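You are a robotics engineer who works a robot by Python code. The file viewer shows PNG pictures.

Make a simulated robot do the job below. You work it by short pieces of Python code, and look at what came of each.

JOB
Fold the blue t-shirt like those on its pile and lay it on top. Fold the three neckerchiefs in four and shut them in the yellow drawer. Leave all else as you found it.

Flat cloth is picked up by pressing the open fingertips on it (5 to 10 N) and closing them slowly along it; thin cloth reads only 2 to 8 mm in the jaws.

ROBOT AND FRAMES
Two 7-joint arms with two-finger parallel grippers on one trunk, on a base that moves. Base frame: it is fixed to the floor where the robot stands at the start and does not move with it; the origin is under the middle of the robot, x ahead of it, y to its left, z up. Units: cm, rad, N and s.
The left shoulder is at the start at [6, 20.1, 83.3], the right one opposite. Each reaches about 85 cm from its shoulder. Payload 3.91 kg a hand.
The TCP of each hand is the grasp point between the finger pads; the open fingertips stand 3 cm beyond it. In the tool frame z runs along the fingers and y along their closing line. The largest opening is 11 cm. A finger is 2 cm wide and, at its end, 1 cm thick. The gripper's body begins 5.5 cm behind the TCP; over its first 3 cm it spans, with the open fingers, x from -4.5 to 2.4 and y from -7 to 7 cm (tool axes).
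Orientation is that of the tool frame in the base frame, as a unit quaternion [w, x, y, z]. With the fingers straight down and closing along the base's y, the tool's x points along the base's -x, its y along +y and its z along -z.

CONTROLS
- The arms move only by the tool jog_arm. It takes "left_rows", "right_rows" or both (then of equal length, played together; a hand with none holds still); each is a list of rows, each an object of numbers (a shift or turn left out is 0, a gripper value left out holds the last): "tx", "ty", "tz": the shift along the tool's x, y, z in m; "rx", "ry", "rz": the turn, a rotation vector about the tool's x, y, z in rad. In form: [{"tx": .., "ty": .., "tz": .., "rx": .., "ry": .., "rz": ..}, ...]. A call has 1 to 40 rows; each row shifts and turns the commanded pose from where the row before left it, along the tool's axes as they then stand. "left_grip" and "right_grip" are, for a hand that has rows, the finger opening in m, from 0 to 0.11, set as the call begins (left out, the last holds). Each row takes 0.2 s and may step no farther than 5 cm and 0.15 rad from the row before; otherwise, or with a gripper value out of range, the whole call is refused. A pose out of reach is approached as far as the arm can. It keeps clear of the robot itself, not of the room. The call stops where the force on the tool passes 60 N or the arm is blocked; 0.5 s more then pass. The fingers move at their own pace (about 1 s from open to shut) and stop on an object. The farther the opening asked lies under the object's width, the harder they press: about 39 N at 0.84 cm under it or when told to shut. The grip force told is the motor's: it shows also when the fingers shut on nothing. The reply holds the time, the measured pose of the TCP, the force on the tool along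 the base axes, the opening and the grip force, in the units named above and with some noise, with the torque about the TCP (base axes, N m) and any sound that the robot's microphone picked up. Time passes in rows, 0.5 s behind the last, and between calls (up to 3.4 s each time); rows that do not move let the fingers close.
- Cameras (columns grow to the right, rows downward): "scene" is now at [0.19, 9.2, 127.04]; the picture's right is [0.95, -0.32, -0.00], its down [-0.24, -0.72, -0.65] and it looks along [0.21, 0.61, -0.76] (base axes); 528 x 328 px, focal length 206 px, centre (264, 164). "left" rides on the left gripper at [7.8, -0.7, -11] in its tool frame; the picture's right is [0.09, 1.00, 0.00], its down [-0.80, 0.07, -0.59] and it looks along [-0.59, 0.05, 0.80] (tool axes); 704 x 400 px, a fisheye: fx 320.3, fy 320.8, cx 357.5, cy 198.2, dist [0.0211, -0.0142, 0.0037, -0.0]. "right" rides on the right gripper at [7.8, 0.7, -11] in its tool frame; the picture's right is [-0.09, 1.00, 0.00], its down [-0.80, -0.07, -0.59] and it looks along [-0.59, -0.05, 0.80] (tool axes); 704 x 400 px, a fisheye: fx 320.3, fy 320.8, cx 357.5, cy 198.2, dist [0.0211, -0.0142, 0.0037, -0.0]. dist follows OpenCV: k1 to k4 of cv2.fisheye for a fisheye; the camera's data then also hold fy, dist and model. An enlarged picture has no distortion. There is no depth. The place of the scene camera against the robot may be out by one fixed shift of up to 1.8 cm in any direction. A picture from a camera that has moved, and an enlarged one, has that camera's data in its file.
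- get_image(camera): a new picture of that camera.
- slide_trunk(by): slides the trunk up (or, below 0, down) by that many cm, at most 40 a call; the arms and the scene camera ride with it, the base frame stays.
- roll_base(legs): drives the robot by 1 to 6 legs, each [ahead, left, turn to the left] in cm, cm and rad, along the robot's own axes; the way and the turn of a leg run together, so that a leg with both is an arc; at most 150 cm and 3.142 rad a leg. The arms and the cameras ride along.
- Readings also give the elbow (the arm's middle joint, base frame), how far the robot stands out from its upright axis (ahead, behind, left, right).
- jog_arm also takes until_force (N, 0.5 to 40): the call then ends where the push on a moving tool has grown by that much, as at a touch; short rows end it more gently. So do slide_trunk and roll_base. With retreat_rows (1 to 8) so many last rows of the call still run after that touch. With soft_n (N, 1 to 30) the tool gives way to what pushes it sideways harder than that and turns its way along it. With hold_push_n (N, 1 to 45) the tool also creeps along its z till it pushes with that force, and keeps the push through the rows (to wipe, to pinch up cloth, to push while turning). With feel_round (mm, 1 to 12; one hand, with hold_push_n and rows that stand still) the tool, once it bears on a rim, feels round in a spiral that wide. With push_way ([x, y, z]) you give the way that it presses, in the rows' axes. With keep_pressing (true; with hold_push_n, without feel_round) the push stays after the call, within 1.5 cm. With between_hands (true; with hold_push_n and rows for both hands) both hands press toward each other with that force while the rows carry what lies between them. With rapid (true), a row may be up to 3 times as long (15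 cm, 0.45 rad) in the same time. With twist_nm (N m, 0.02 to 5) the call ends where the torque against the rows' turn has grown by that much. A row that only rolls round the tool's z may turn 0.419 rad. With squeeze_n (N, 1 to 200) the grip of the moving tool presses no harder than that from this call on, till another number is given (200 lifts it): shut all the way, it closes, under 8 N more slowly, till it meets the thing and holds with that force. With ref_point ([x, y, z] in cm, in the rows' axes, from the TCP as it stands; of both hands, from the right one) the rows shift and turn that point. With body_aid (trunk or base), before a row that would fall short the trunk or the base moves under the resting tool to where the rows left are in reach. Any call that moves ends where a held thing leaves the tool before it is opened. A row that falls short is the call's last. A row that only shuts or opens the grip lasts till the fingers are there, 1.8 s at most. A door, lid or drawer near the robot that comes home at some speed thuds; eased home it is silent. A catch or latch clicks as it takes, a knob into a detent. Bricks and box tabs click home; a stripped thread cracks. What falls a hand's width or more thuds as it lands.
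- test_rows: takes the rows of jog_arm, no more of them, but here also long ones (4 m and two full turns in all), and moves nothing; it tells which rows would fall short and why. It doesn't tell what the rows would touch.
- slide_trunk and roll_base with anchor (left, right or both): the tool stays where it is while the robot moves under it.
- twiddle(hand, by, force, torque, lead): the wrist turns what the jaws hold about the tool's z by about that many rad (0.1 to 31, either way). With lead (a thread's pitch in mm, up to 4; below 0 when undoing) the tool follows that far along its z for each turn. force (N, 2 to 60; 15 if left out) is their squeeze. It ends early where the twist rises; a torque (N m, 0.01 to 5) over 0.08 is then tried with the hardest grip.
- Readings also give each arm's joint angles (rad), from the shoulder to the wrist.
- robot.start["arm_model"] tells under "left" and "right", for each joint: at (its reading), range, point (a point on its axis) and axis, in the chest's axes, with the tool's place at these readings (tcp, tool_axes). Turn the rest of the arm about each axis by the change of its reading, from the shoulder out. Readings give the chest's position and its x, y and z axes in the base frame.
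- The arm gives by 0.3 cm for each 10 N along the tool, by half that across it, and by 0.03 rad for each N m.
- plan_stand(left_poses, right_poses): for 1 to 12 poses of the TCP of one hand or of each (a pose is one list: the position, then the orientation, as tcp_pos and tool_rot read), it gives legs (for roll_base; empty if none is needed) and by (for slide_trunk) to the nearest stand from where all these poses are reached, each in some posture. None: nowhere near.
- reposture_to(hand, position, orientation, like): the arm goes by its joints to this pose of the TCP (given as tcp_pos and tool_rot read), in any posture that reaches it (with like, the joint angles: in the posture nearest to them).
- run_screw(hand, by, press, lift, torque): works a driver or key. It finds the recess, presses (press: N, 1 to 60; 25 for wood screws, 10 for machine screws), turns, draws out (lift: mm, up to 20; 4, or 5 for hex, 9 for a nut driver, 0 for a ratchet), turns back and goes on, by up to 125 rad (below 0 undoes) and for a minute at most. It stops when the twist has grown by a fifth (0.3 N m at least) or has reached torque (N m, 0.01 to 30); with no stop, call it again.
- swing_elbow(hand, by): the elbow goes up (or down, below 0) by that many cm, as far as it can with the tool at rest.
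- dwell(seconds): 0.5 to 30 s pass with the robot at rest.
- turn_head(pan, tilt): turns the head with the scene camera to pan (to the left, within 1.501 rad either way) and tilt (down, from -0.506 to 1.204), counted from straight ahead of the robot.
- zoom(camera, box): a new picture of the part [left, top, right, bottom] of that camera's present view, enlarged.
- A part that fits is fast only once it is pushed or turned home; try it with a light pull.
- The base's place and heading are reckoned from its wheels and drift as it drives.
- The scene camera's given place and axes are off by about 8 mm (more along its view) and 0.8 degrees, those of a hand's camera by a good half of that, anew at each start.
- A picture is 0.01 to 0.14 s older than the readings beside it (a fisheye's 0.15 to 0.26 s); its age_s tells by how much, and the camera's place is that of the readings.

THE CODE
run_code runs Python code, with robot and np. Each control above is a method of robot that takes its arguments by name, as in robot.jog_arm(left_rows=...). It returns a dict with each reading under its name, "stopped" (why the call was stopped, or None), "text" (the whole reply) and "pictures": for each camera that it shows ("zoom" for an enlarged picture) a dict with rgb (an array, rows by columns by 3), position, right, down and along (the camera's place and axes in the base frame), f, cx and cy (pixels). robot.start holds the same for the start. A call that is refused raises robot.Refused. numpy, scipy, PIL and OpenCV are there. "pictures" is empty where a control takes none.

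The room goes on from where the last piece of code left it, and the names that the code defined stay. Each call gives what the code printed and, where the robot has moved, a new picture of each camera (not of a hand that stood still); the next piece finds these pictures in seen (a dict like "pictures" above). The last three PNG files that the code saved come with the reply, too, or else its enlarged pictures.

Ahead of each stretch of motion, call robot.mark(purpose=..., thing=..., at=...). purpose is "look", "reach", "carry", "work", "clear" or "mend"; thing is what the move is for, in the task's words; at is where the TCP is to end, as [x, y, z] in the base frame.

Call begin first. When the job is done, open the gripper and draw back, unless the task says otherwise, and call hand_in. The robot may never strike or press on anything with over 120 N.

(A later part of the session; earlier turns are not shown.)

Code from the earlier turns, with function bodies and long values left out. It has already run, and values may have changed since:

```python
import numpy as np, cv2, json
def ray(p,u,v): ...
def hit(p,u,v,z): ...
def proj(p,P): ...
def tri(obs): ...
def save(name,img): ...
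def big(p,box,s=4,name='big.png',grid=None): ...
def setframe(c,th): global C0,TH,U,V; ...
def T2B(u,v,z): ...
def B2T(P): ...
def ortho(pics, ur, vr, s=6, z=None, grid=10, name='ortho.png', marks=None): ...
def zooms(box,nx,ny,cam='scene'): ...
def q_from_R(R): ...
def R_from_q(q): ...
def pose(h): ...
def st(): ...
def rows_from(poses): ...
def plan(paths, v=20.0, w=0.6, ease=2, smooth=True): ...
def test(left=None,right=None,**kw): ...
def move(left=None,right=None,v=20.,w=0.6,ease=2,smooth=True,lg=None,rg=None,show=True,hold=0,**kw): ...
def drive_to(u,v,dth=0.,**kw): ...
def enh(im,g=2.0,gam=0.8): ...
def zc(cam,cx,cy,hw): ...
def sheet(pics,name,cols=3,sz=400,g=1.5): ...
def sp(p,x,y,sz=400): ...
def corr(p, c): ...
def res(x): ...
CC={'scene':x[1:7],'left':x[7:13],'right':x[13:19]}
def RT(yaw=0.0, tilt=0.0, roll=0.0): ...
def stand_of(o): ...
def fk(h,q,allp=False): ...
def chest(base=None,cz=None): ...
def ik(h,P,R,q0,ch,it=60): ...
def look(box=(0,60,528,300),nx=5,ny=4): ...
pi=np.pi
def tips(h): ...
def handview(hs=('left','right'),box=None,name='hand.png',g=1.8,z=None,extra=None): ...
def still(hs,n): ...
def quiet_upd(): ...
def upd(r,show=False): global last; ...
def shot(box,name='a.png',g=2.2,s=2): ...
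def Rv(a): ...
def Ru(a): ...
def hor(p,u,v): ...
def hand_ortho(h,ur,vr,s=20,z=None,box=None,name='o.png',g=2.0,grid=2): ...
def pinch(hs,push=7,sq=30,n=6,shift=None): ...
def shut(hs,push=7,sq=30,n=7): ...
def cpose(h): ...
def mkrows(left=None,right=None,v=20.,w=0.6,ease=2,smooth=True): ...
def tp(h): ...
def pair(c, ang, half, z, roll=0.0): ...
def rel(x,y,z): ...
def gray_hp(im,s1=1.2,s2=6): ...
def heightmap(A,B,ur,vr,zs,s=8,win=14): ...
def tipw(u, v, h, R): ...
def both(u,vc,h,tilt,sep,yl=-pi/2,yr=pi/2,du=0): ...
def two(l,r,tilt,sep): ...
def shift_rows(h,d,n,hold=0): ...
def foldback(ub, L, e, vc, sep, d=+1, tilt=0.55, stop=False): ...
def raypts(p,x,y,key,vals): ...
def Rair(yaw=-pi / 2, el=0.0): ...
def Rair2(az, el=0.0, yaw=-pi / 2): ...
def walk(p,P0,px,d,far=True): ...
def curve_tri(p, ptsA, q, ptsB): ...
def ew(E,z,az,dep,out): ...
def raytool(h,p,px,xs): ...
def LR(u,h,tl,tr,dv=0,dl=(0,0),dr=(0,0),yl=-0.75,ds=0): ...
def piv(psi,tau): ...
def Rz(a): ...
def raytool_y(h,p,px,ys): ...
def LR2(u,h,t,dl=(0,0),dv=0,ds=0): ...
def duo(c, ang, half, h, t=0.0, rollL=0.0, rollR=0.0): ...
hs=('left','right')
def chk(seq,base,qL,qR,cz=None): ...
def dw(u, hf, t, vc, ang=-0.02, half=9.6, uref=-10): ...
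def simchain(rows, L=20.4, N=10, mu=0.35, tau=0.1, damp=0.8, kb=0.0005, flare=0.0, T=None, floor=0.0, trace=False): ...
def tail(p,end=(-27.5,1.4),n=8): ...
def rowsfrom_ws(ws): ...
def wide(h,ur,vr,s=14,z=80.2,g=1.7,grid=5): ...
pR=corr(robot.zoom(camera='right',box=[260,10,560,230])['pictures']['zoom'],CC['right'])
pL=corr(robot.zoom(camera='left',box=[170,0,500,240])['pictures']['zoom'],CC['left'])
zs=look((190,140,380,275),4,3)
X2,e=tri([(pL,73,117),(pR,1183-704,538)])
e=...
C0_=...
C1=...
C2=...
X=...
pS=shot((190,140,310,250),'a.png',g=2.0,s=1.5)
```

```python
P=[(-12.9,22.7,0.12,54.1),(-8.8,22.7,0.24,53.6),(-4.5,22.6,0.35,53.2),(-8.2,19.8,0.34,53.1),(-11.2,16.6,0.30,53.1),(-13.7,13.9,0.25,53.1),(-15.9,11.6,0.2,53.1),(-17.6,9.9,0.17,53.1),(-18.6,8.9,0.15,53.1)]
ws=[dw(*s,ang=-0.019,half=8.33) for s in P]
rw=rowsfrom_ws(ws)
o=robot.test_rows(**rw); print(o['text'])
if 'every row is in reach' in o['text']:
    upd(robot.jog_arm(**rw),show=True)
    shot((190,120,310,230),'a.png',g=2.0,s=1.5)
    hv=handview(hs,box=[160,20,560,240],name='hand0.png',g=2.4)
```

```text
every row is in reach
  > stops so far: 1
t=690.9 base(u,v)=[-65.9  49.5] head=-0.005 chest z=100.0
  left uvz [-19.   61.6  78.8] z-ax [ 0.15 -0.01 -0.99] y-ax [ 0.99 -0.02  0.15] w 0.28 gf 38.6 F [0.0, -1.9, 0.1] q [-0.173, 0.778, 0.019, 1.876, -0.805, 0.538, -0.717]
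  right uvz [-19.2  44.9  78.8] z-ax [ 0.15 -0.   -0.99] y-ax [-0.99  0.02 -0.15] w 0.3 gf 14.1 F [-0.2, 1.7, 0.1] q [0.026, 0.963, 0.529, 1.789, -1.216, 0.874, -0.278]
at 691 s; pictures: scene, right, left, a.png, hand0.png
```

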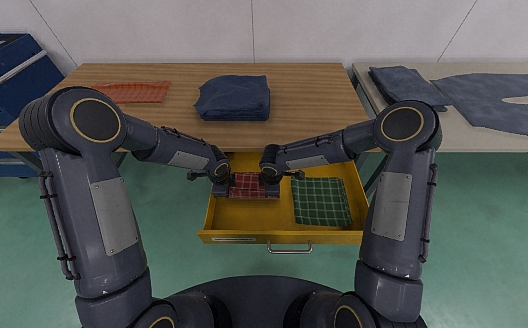

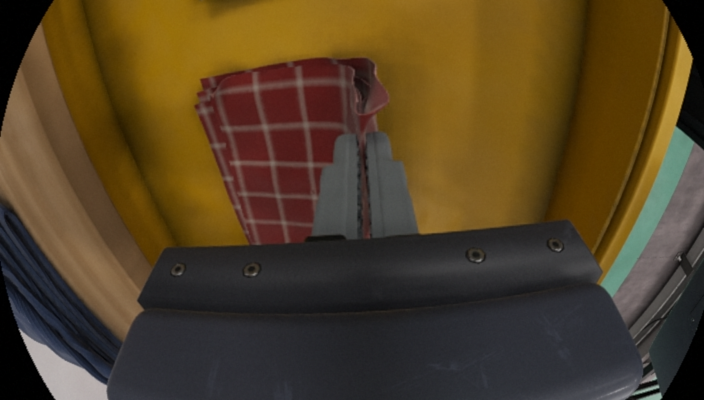

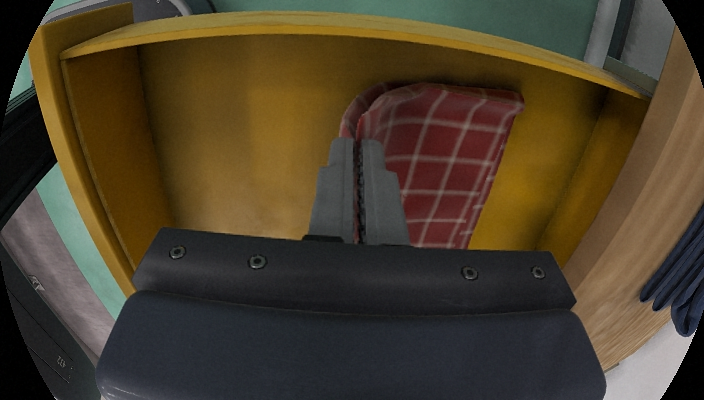

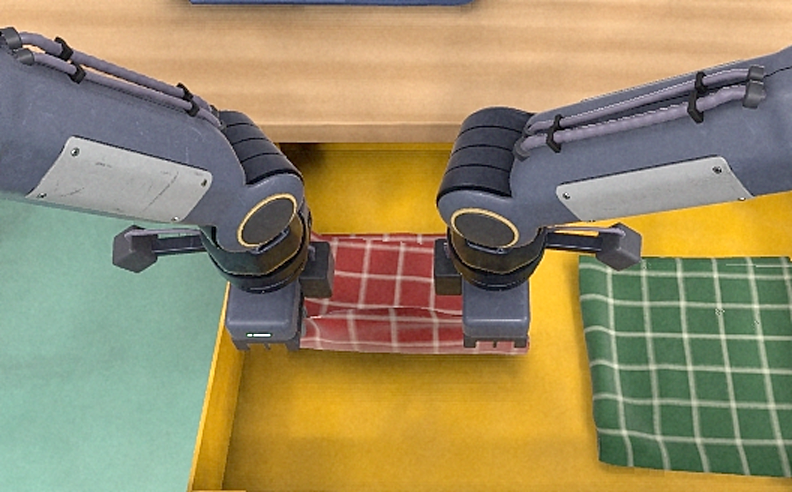

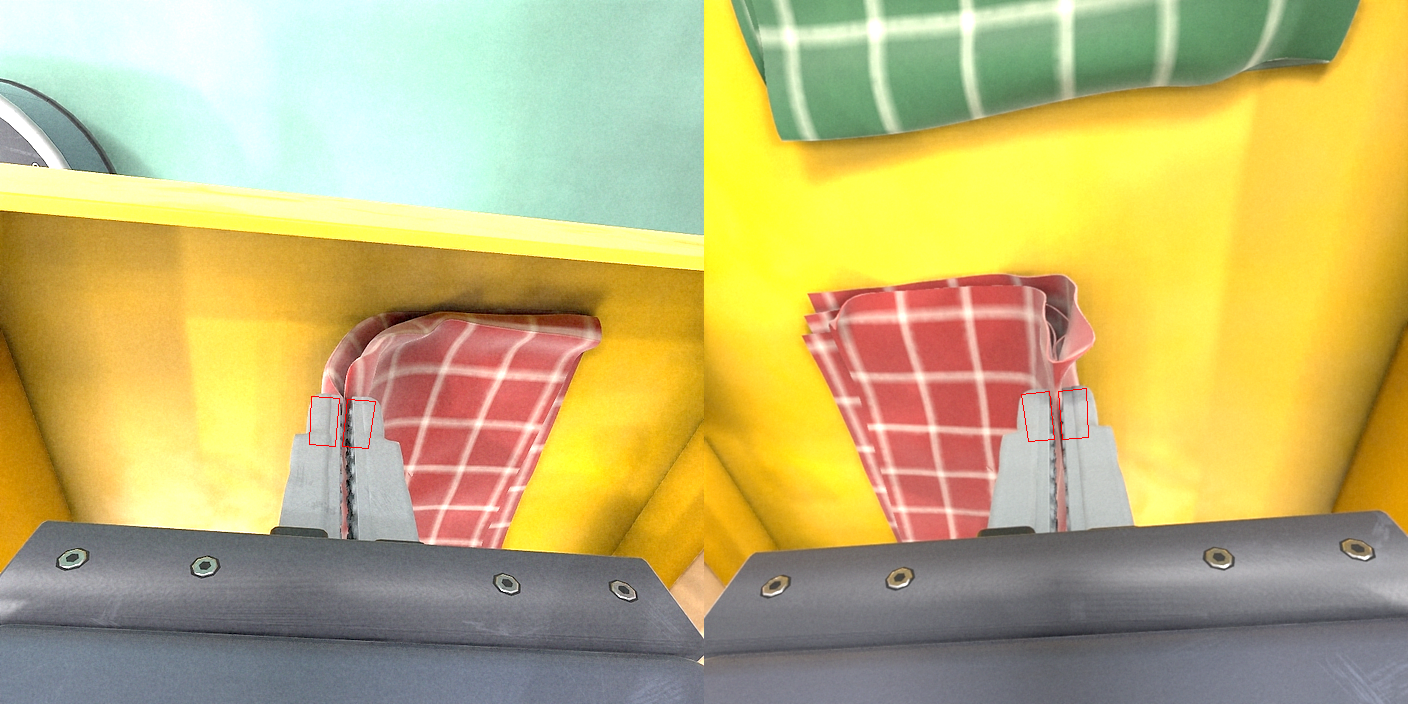

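```python
for nm,h,x,y in [('R low corner','right',808-704,294),('R c2','right',803-704,337),('L top corner','left',600,335)]:
    print(nm,raypts(hv[h],x,y,'z',[67.2,68]))
ws=[dw(*s,53.1,ang=-0.019,half=8.3) for s in [(-22.4,5.1,0.11),(-24.8,2.7,0.07),(-25.8,1.75,0.05)]]
Lw=[w[0] for w in ws]; Rw=[w[1] for w in ws]
o=test(Lw,Rw)
if 'every row is in reach' in o['text']:
    move(Lw,Rw,v=8)
    shot((190,140,310,250),'a.png',g=2.0,s=1.5)
```

```text
R low corner [array([-4.2, 41.8, 67.2]), array([-4.8, 41.6, 68. ])]
R c2 [array([-2.7, 44.1, 67.2]), array([-3.4, 43.8, 68. ])]
L top corner [array([-2.3, 62.2, 67.2]), array([-2.9, 62.4, 68. ])]
TEST(3 rows): every row is in reach
  > stops so far: 1
t=693.2 base(u,v)=[-65.9  49.5] head=-0.005 chest z=99.9
  left uvz [-25.7  61.7  71.9] z-ax [ 0.05 -0.   -1.  ] y-ax [ 1.   -0.01  0.05] w 0.28 gf 39.1 F [0.6, -2.0, 3.1] q [-0.237, 0.913, -0.108, 2.016, -0.895, 0.342, -0.552]
  right uvz [-26.1  45.1  71.9] z-ax [ 0.05 -0.   -1.  ] y-ax [-1.    0.02 -0.05] w 0.3 gf 39.2 F [0.2, 2.0, 4.4] q [0.01, 1.077, 0.443, 1.927, -1.346, 0.764, -0.079]
at 693 s; pictures: scene, right, left, a.png
```

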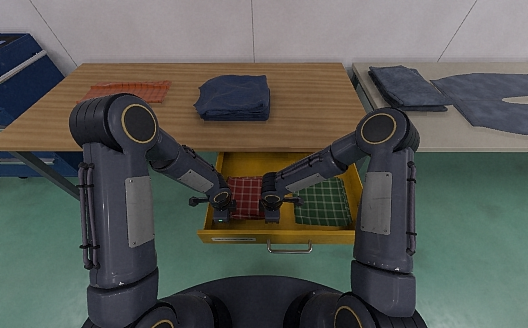

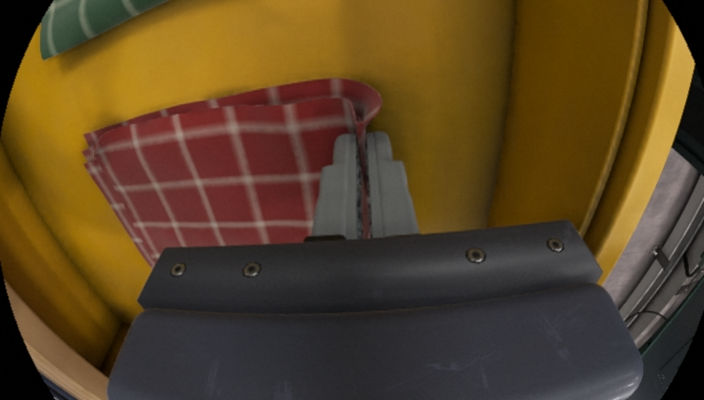

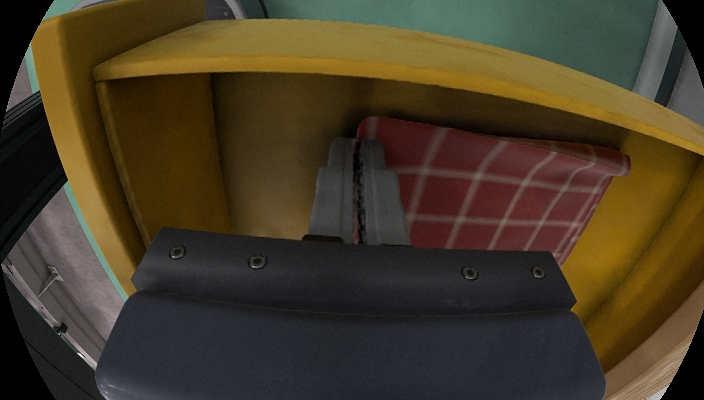

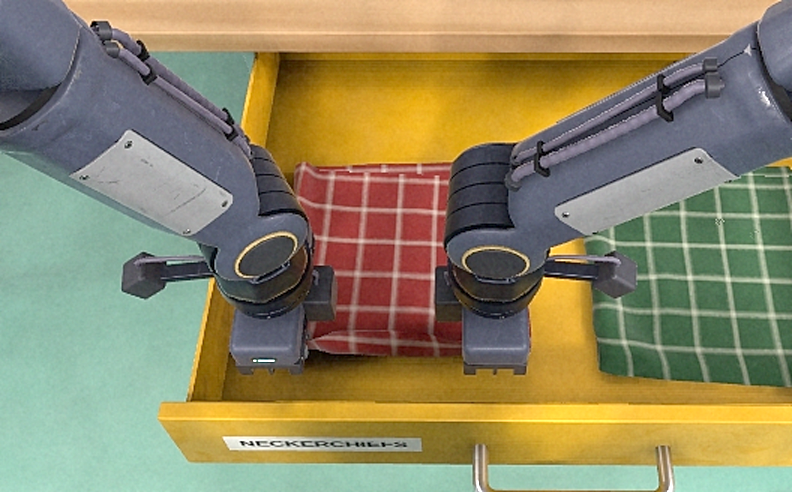

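```python
robot.mark(purpose='clear',thing='red neckerchief',at=[float(x) for x in dw(-23.5,14.6,0.0,53.1)[0][0]])
P=[(-25.9,2.2,0.05),(-26.1,2.35,0.04),(-26.8,2.35,0.03),(-27.7,2.4,0.02),(-28.3,2.75,0.01),(-28.5,3.85,0),(-28.1,6.2,0),(-26.9,9.2,0),(-25.1,12.2,0),(-23.9,14.0,0),(-23.5,14.6,0)]
ws=[dw(*s,53.1,ang=-0.019,half=8.3) for s in P]; rw=rowsfrom_ws(ws)
o=robot.test_rows(**rw); print(o['text'])
if 'every row is in reach' in o['text']:
    upd(robot.jog_arm(**rw,left_grip=0.025,right_grip=0.025),show=True)
    shot((190,140,310,250),'a.png',g=2.0,s=1.5)
    hv=handview(hs,box=[160,10,560,240],name='hand0.png',g=2.4)
```

```text
every row is in reach
  > stops so far: 1
t=696.1 base(u,v)=[-65.9  49.5] head=-0.005 chest z=99.9
  left uvz [-23.4  61.6  84.7] z-ax [-0.    0.01 -1.  ] y-ax [ 1.   -0.02 -0.  ] w 2.48 gf 0.1 F [0.0, -0.1, 0.1] q [-0.133, 0.623, 0.157, 1.904, -0.613, 0.824, -0.846]
  right uvz [-23.7  45.1  84.7] z-ax [ 0. -0. -1.] y-ax [-1.    0.02 -0.  ] w 2.5 gf 0.1 F [0.3, 0.3, 0.3] q [0.068, 0.845, 0.682, 1.827, -0.967, 1.063, -0.398]
at 696 s; pictures: scene, right, left, a.png, hand0.png
```

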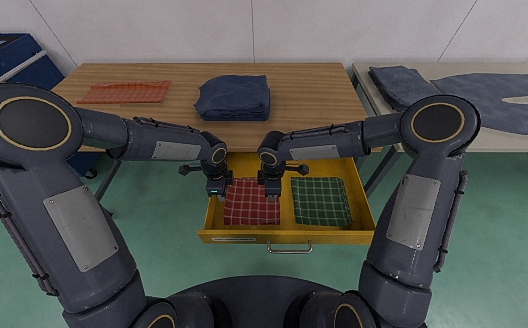

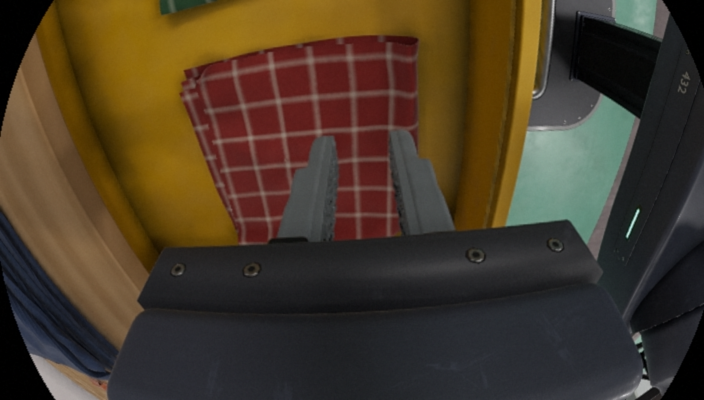

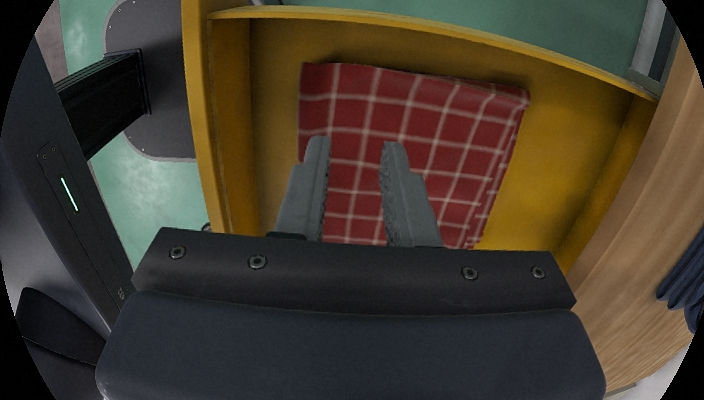

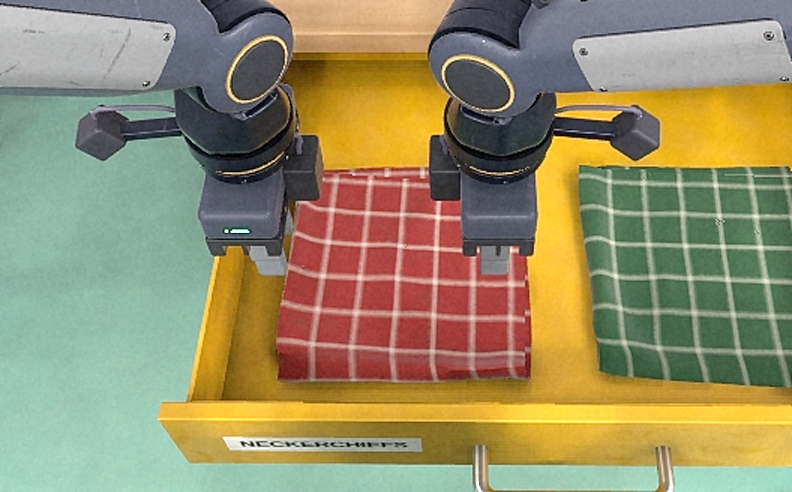

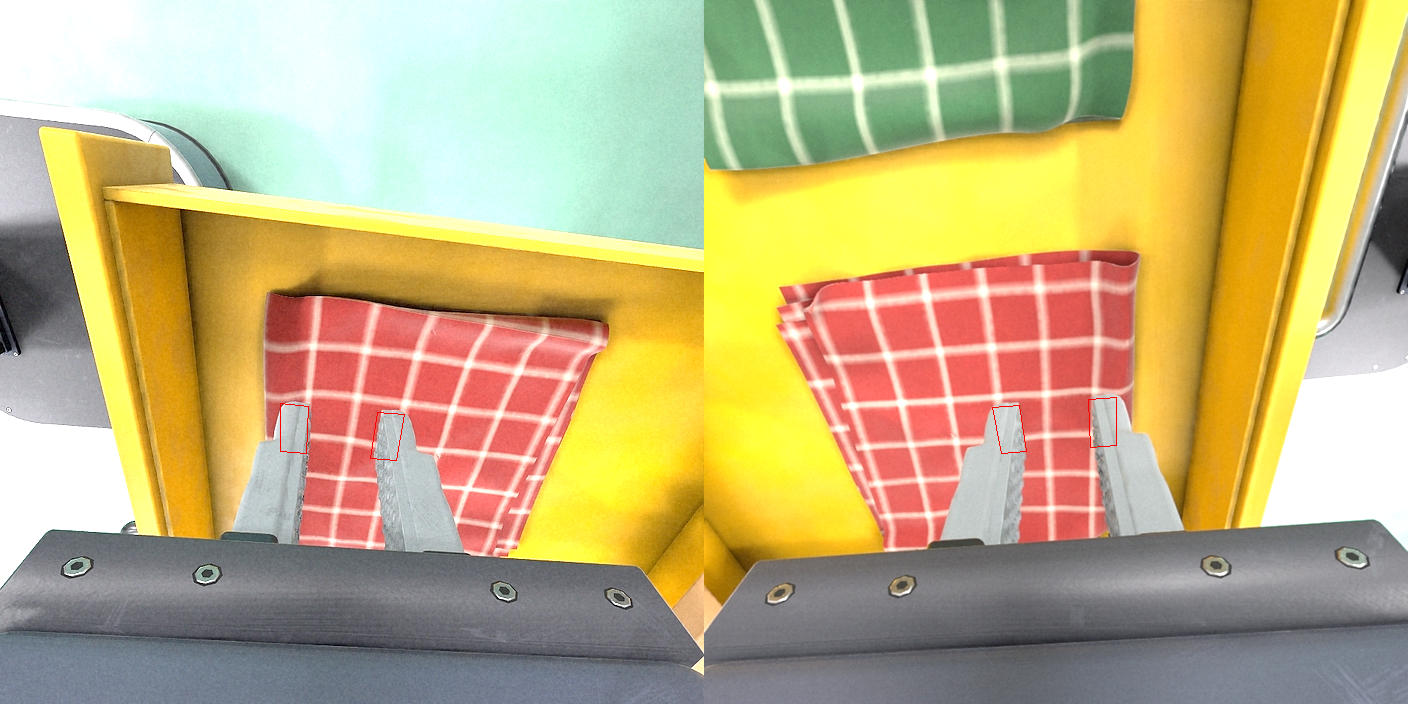

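```python
zs=look((70,70,190,115),4,2)
o=ortho(zs,(20,65),(92,155),s=16,name='o2.png',grid=5)
r=upd(robot.slide_trunk(by=13.2),show=True)
```

```text
> stops so far: 1
t=698.2 base(u,v)=[-65.9  49.5] head=-0.005 chest z=113.1
  left uvz [-23.3  61.7  97.8] z-ax [-0.    0.01 -1.  ] y-ax [ 1.   -0.02 -0.  ] w 2.48 gf 0.0 F [0.0, -0.1, 0.5] q [-0.124, 0.623, 0.166, 1.906, -0.621, 0.824, -0.841]
  right uvz [-23.7  45.1  97.9] z-ax [ 0. -0. -1.] y-ax [-1.    0.02 -0.  ] w 2.5 gf 0.1 F [0.0, 0.2, 0.2] q [0.072, 0.848, 0.688, 1.827, -0.972, 1.066, -0.393]
at 698 s; pictures: scene, right, left, o2.png
```

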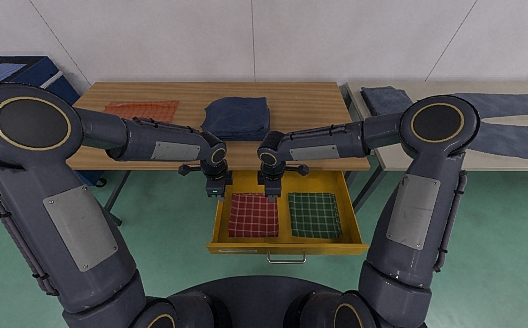

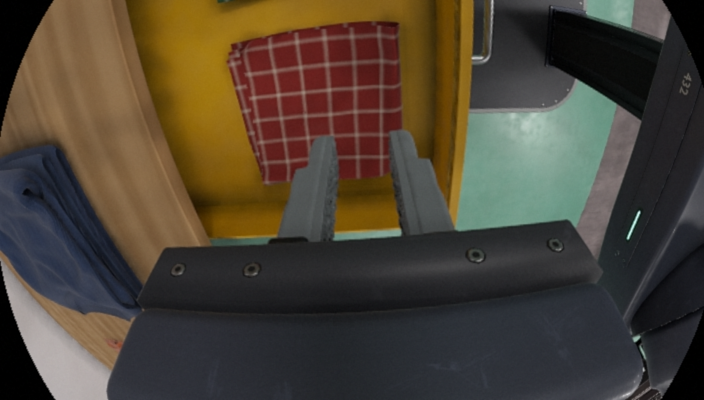

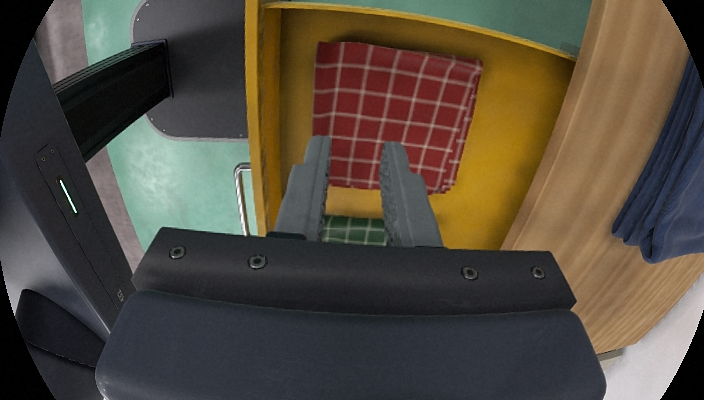

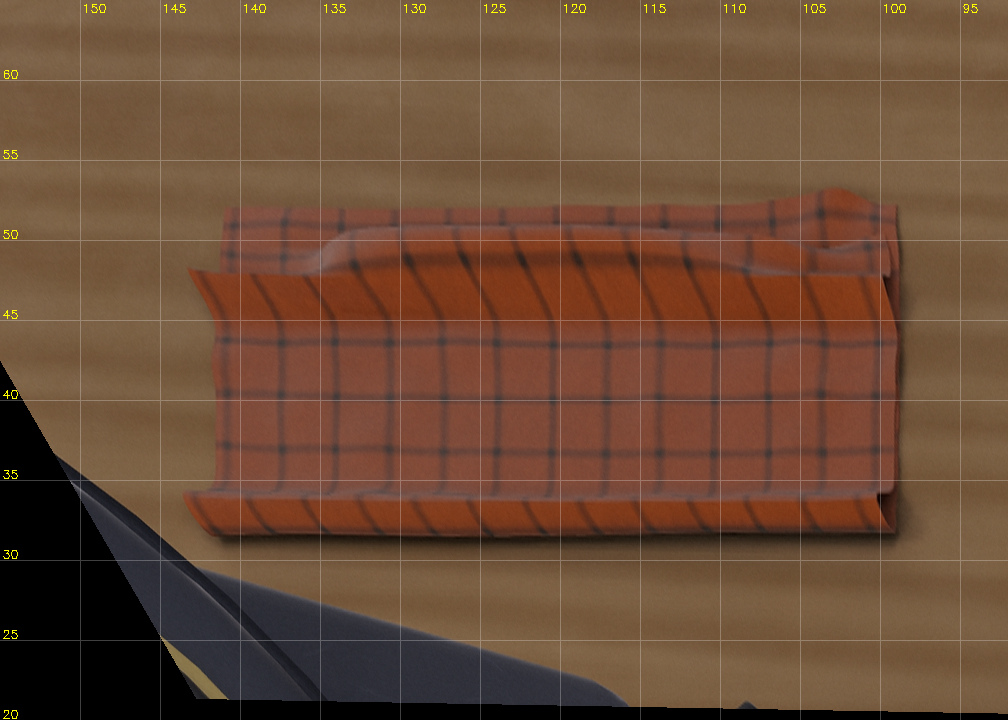

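```python
robot.mark(purpose='reach',thing='orange neckerchief',at=[float(x) for x in T2B(50.5,121.5,83.2)])
ws=[duo((-23.5+11.8*s,53.4+1.2*s),(1-s)*(pi/2-0.014)-0.005,8.3+0.9*s,14.8-1.6*s) for s in np.linspace(0,1,7)[1:]]
Lw=[w[0] for w in ws]; Rw=[w[1] for w in ws]
o=test(Lw,Rw)
if 'every row is in reach' in o['text']:
    r=move(Lw,Rw,v=18,w=0.7,lg=6,rg=6)
    if not r['stopped']:
        drive_to(-12.8,117.0,-0.015)
        a=wide('left',(36,58),(95,149),s=24,g=1.5); b=wide('right',(26,48),(95,149),s=24,g=1.5)
        save('h.png',np.vstack([a,b]))
```

```text
TEST(13 rows): every row is in reach
  > stops so far: 1
t=701.5 base(u,v)=[-65.9  49.5] head=-0.005 chest z=113.1
  left uvz [-2.5 54.4 96.4] z-ax [ 0. -0. -1.] y-ax [-0.01 -1.    0.  ] w 5.97 gf 0.1 F [-0.1, -0.4, 0.5] q [-0.084, 1.227, 0.471, 0.852, -0.808, 1.319, -2.567]
  right uvz [-20.9  54.6  96.3] z-ax [-0.  0. -1.] y-ax [0. 1. 0.] w 6.0 gf 0.0 F [0.1, 0.1, 0.2] q [-0.319, 0.984, 0.38, 1.55, -0.742, 1.004, 1.091]
leg [ 5.2409e+01  6.8028e+01 -1.0000e-02]
  > stops so far: 1
t=706.1 base(u,v)=[-12.6 118.3] head=-0.023 chest z=113.1
  left uvz [ 50.8 122.2  96.5] z-ax [ 0. -0. -1.] y-ax [-0.02 -1.    0.  ] w 5.97 gf 0.0 F [0.1, -0.2, 0.4] q [-0.084, 1.223, 0.469, 0.853, -0.808, 1.318, -2.566]
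  right uvz [ 32.4 122.6  96.4] z-ax [-0.  0. -1.] y-ax [0.02 1.   0.  ] w 6.0 gf 0.1 F [0.0, 0.5, 0.3] q [-0.319, 0.983, 0.382, 1.552, -0.742, 1.004, 1.089]
at 706 s; pictures: scene, right, left, h.png
```

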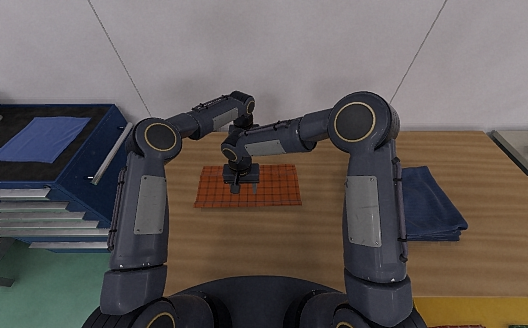

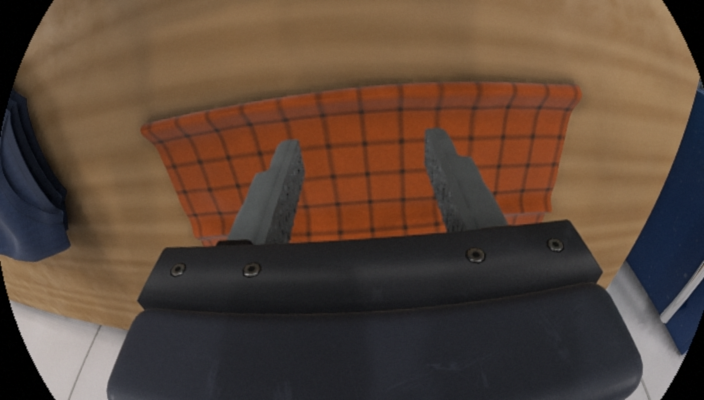

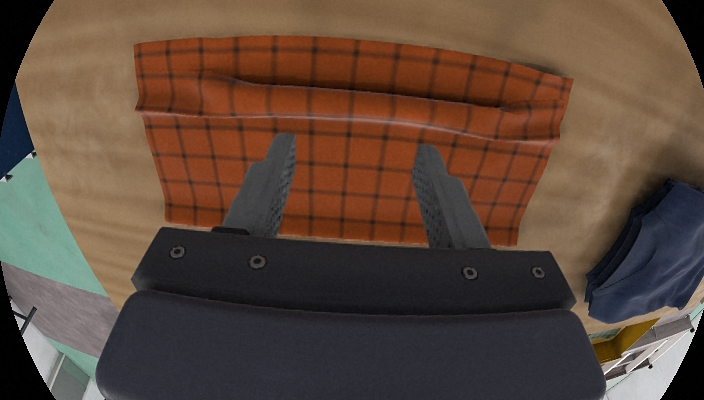

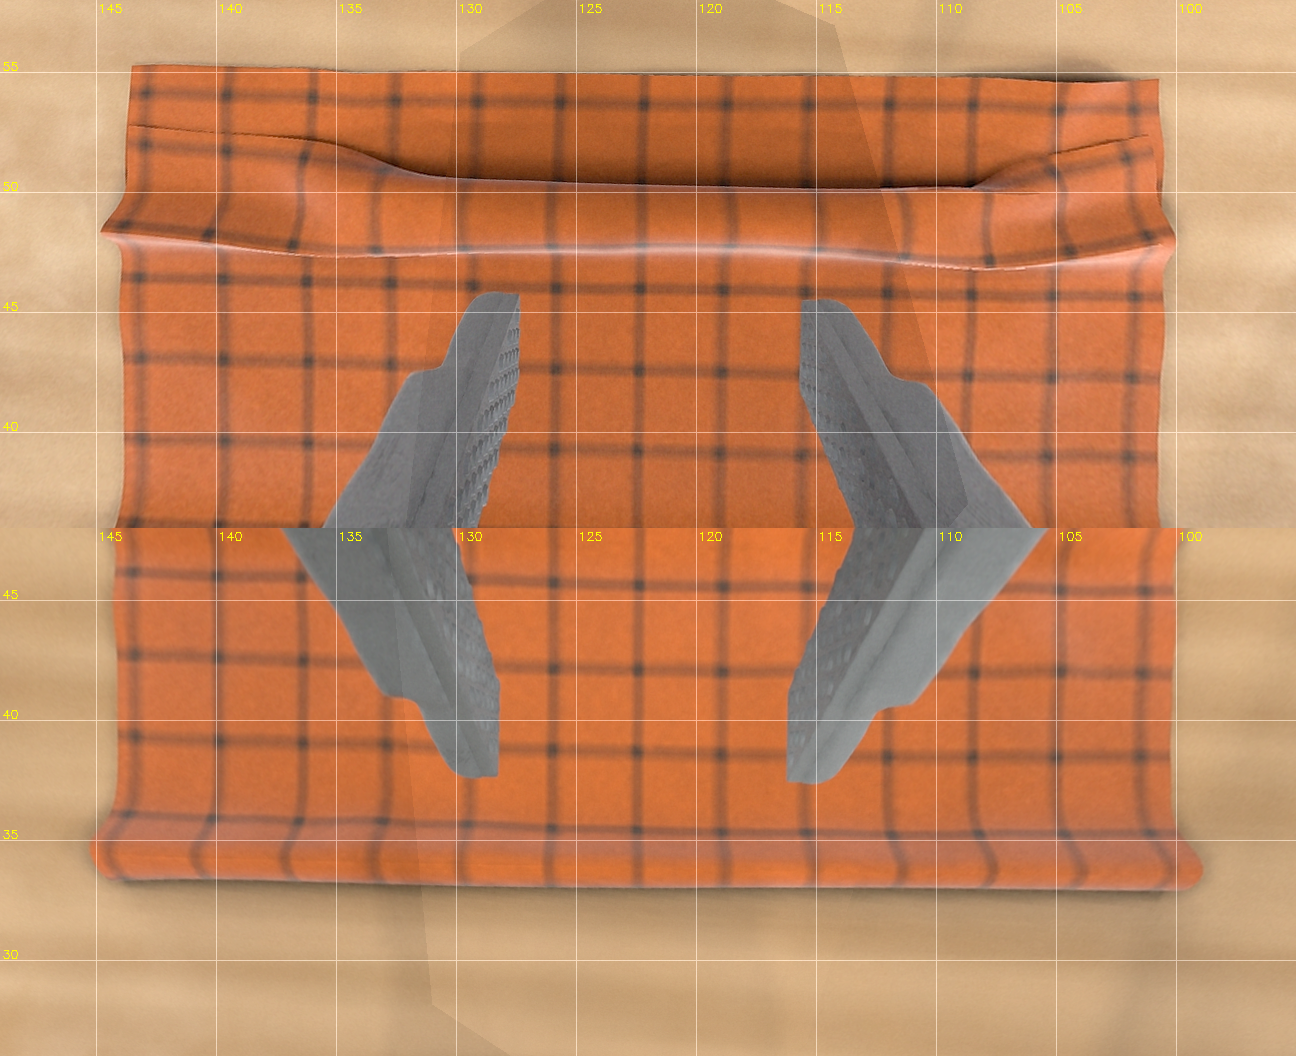

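```python
RLg=RT(-pi-0.012,0.0); RRg=RT(-0.012,0.0)
Lw=[tipw(53.9,122.1,6,RLg),tipw(54.35,122.1,0.6,RLg)]
Rw=[tipw(34.3,122.35,6,RRg),tipw(34.6,122.3,0.8,RRg)]
o=test(Lw,Rw)
L1,R1=duo((43.9,122.2),-0.012,9.85,8); L2,R2=duo((41.5,122.2),-0.012,9.8,22.5)
o2=test(Lw+[L1,L2],Rw+[R1,R2])
if 'every row is in reach' in o['text'] and 'every row is in reach' in o2['text']:
    r=move(Lw,Rw,v=14)
    robot.mark(purpose='work',thing='orange neckerchief',at=[float(x) for x in T2B(54.35,122.1,83.1)])
    pinch(hs,push=8,n=4)
    handview(hs,box=[220,40,500,260],z=80.2,name='hand0.png',g=1.5)
```

```text
TEST(4 rows): every row is in reach
TEST(9 rows): every row is in reach
  > stops so far: 1
t=708.1 base(u,v)=[-12.6 118.3] head=-0.023 chest z=113.1
  left uvz [ 54.4 122.1  83.7] z-ax [-0. -0. -1.] y-ax [-0.01 -1.    0.  ] w 5.97 gf 0.1 F [0.0, -0.4, 0.3] q [-0.086, 1.578, 0.426, 0.471, -0.822, 1.258, -2.71]
  right uvz [ 34.6 122.3  83.9] z-ax [ 0.  0. -1.] y-ax [0.01 1.   0.  ] w 6.0 gf 0.1 F [0.0, 0.3, 0.3] q [-0.283, 1.257, 0.271, 1.445, -0.864, 0.806, 1.096]
  > stops so far: 1
t=709.1 base(u,v)=[-12.6 118.3] head=-0.023 chest z=113.2
  left uvz [ 54.4 122.1  83.1] z-ax [ 0. -0. -1.] y-ax [-0.01 -1.    0.  ] w 5.97 gf 0.2 F [-0.1, -0.8, 9.4] q [-0.086, 1.595, 0.422, 0.454, -0.822, 1.253, -2.714]
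  right uvz [ 34.6 122.3  83.1] z-ax [ 0. -0. -1.] y-ax [ 0.01  1.   -0.  ] w 6.0 gf 0.1 F [0.0, -0.6, 9.2] q [-0.284, 1.274, 0.262, 1.436, -0.867, 0.794, 1.098]
at 709 s; pictures: scene, right, left, hand0.png
```

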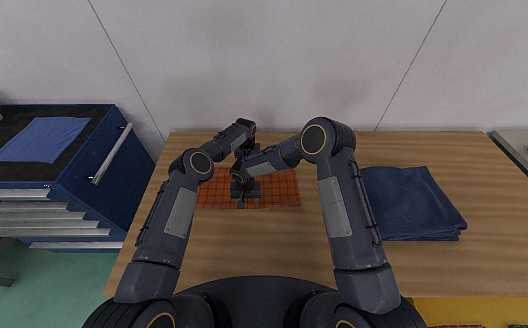

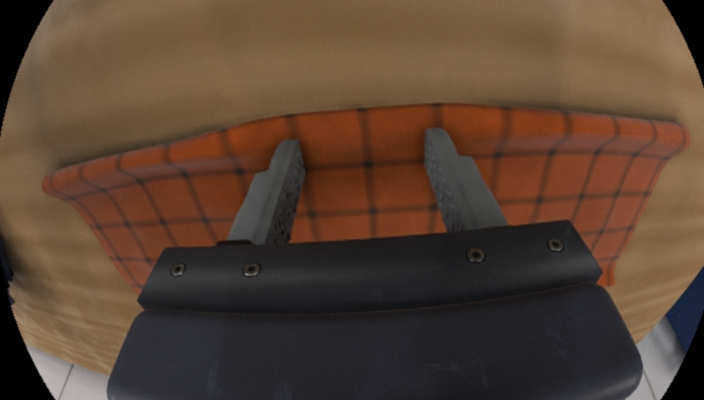

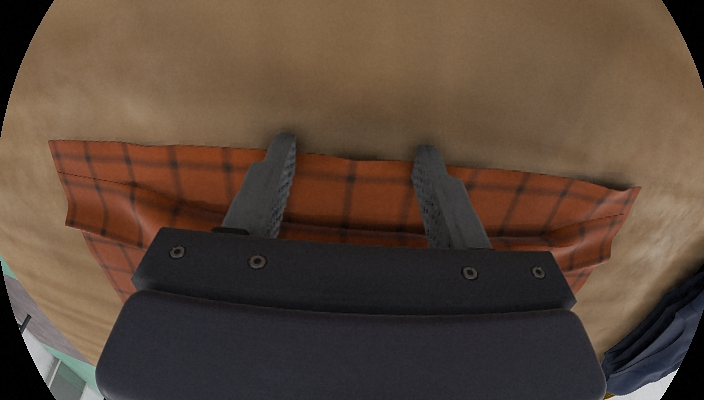

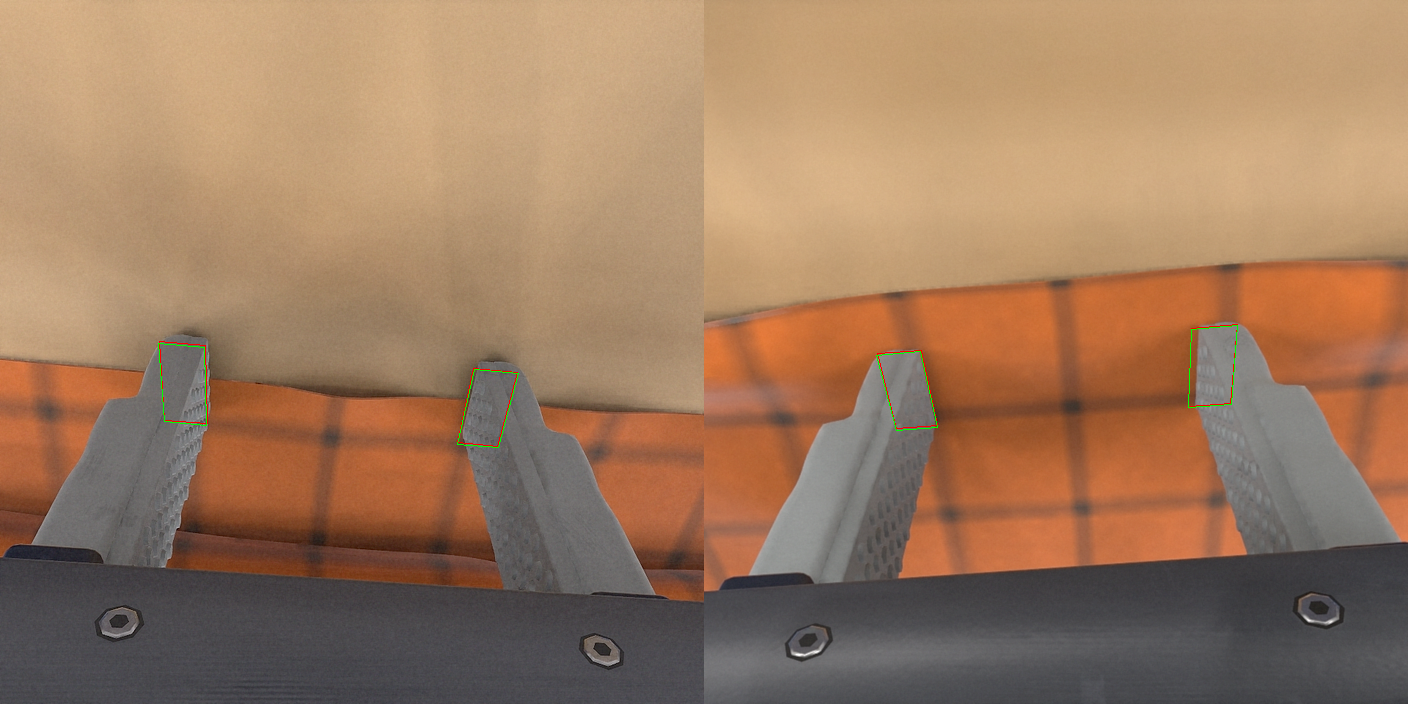

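```python
shut(hs,push=8,sq=7.5,n=9)
shut(hs,push=5,sq=30,n=3)
handview(hs,box=[220,40,500,260],name='hand0.png',g=1.5)
pS=shot((185,150,315,220),'a.png',g=2.0,s=2)
```

```text
> stops so far: 1
t=715.9 base(u,v)=[-12.6 118.3] head=-0.023 chest z=113.1
  left uvz [ 54.4 122.1  83.1] z-ax [-0. -0. -1.] y-ax [-0.01 -1.    0.  ] w 0.12 gf 22.2 F [-0.6, -0.4, 8.0] q [-0.087, 1.597, 0.421, 0.447, -0.819, 1.258, -2.717]
  right uvz [ 34.7 122.3  83.2] z-ax [ 0.01 -0.   -1.  ] y-ax [ 0.01  1.   -0.  ] w 0.2 gf 8.5 F [1.5, -0.7, 8.5] q [-0.288, 1.272, 0.257, 1.435, -0.864, 0.792, 1.096]
  > stops so far: 1
t=716.7 base(u,v)=[-12.6 118.3] head=-0.023 chest z=113.1
  left uvz [ 54.4 122.1  83.1] z-ax [-0. -0. -1.] y-ax [-0.01 -1.    0.  ] w 0.07 gf 38.4 F [-0.3, -0.4, 4.6] q [-0.086, 1.593, 0.421, 0.456, -0.819, 1.257, -2.714]
  right uvz [ 34.7 122.4  83.2] z-ax [ 0.01 -0.   -1.  ] y-ax [ 0.01  1.   -0.  ] w 0.17 gf 38.7 F [0.7, 0.1, 3.9] q [-0.291, 1.271, 0.255, 1.44, -0.866, 0.789, 1.1]
at 717 s; pictures: scene, right, left, hand0.png, a.png
```

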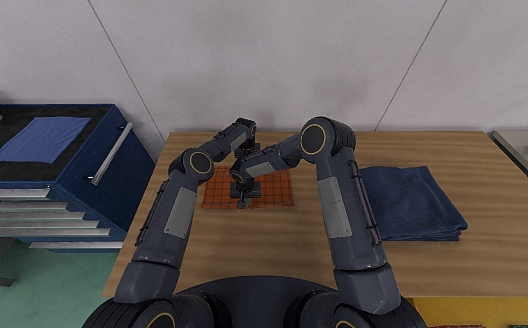

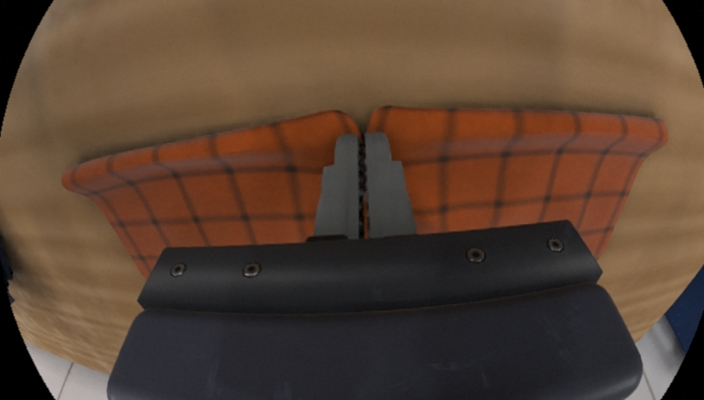

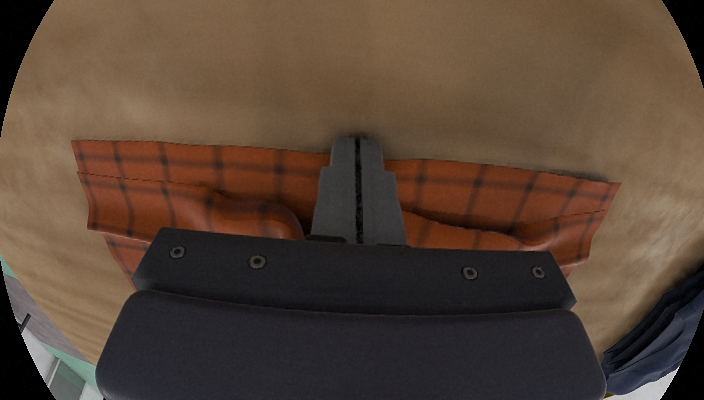

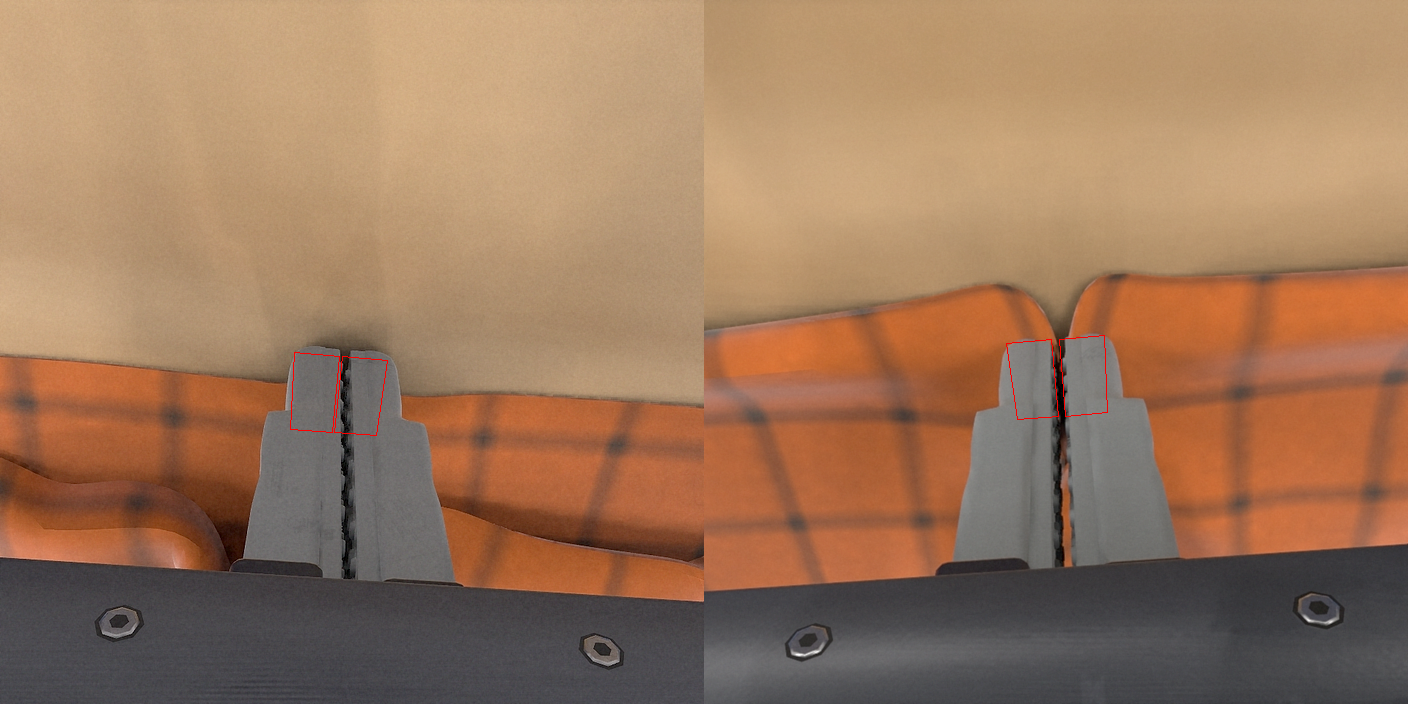

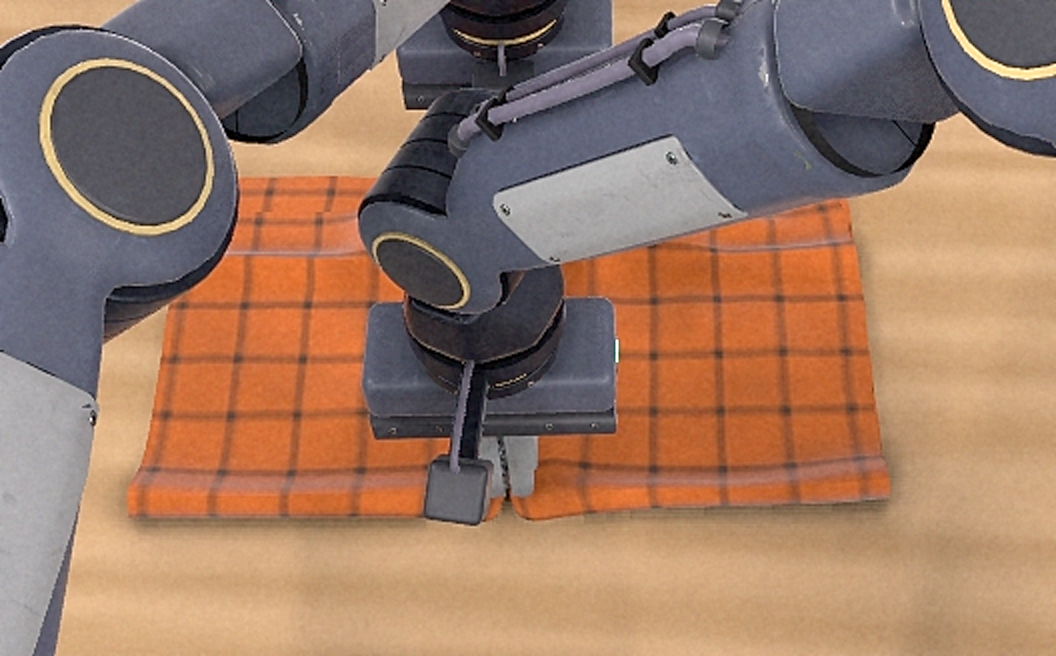

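```python
robot.mark(purpose='work',thing='orange neckerchief',at=[float(x) for x in T2B(51.3,122.1,105.6)])
L1,R1=duo((44.2,122.22),-0.012,9.78,9)
o=test([L1],[R1])
if 'every row is in reach' in o['text']:
    move([L1],[R1],v=9,lg=0,rg=0,squeeze_n=200)
    pS=shot((170,110,330,230),'a.png',g=2.0,s=1.5)
    hv=handview(hs,box=[200,20,520,280],name='hand0.png',g=1.6)
```

```text
TEST(3 rows): every row is in reach
  > stops so far: 1
t=718.8 base(u,v)=[-12.6 118.3] head=-0.023 chest z=113.1
  left uvz [ 53.9 122.1  92.1] z-ax [-0. -0. -1.] y-ax [-0.02 -1.    0.  ] w 0.07 gf 39.1 F [-0.1, -0.2, -0.2] q [-0.11, 1.396, 0.428, 0.6, -0.789, 1.339, -2.674]
  right uvz [ 34.5 122.3  92.1] z-ax [-0.  0. -1.] y-ax [0.02 1.   0.  ] w 0.17 gf 39.2 F [0.3, 0.3, 0.0] q [-0.309, 1.082, 0.323, 1.485, -0.759, 0.941, 1.049]
at 719 s; pictures: scene, right, left, a.png, hand0.png
```

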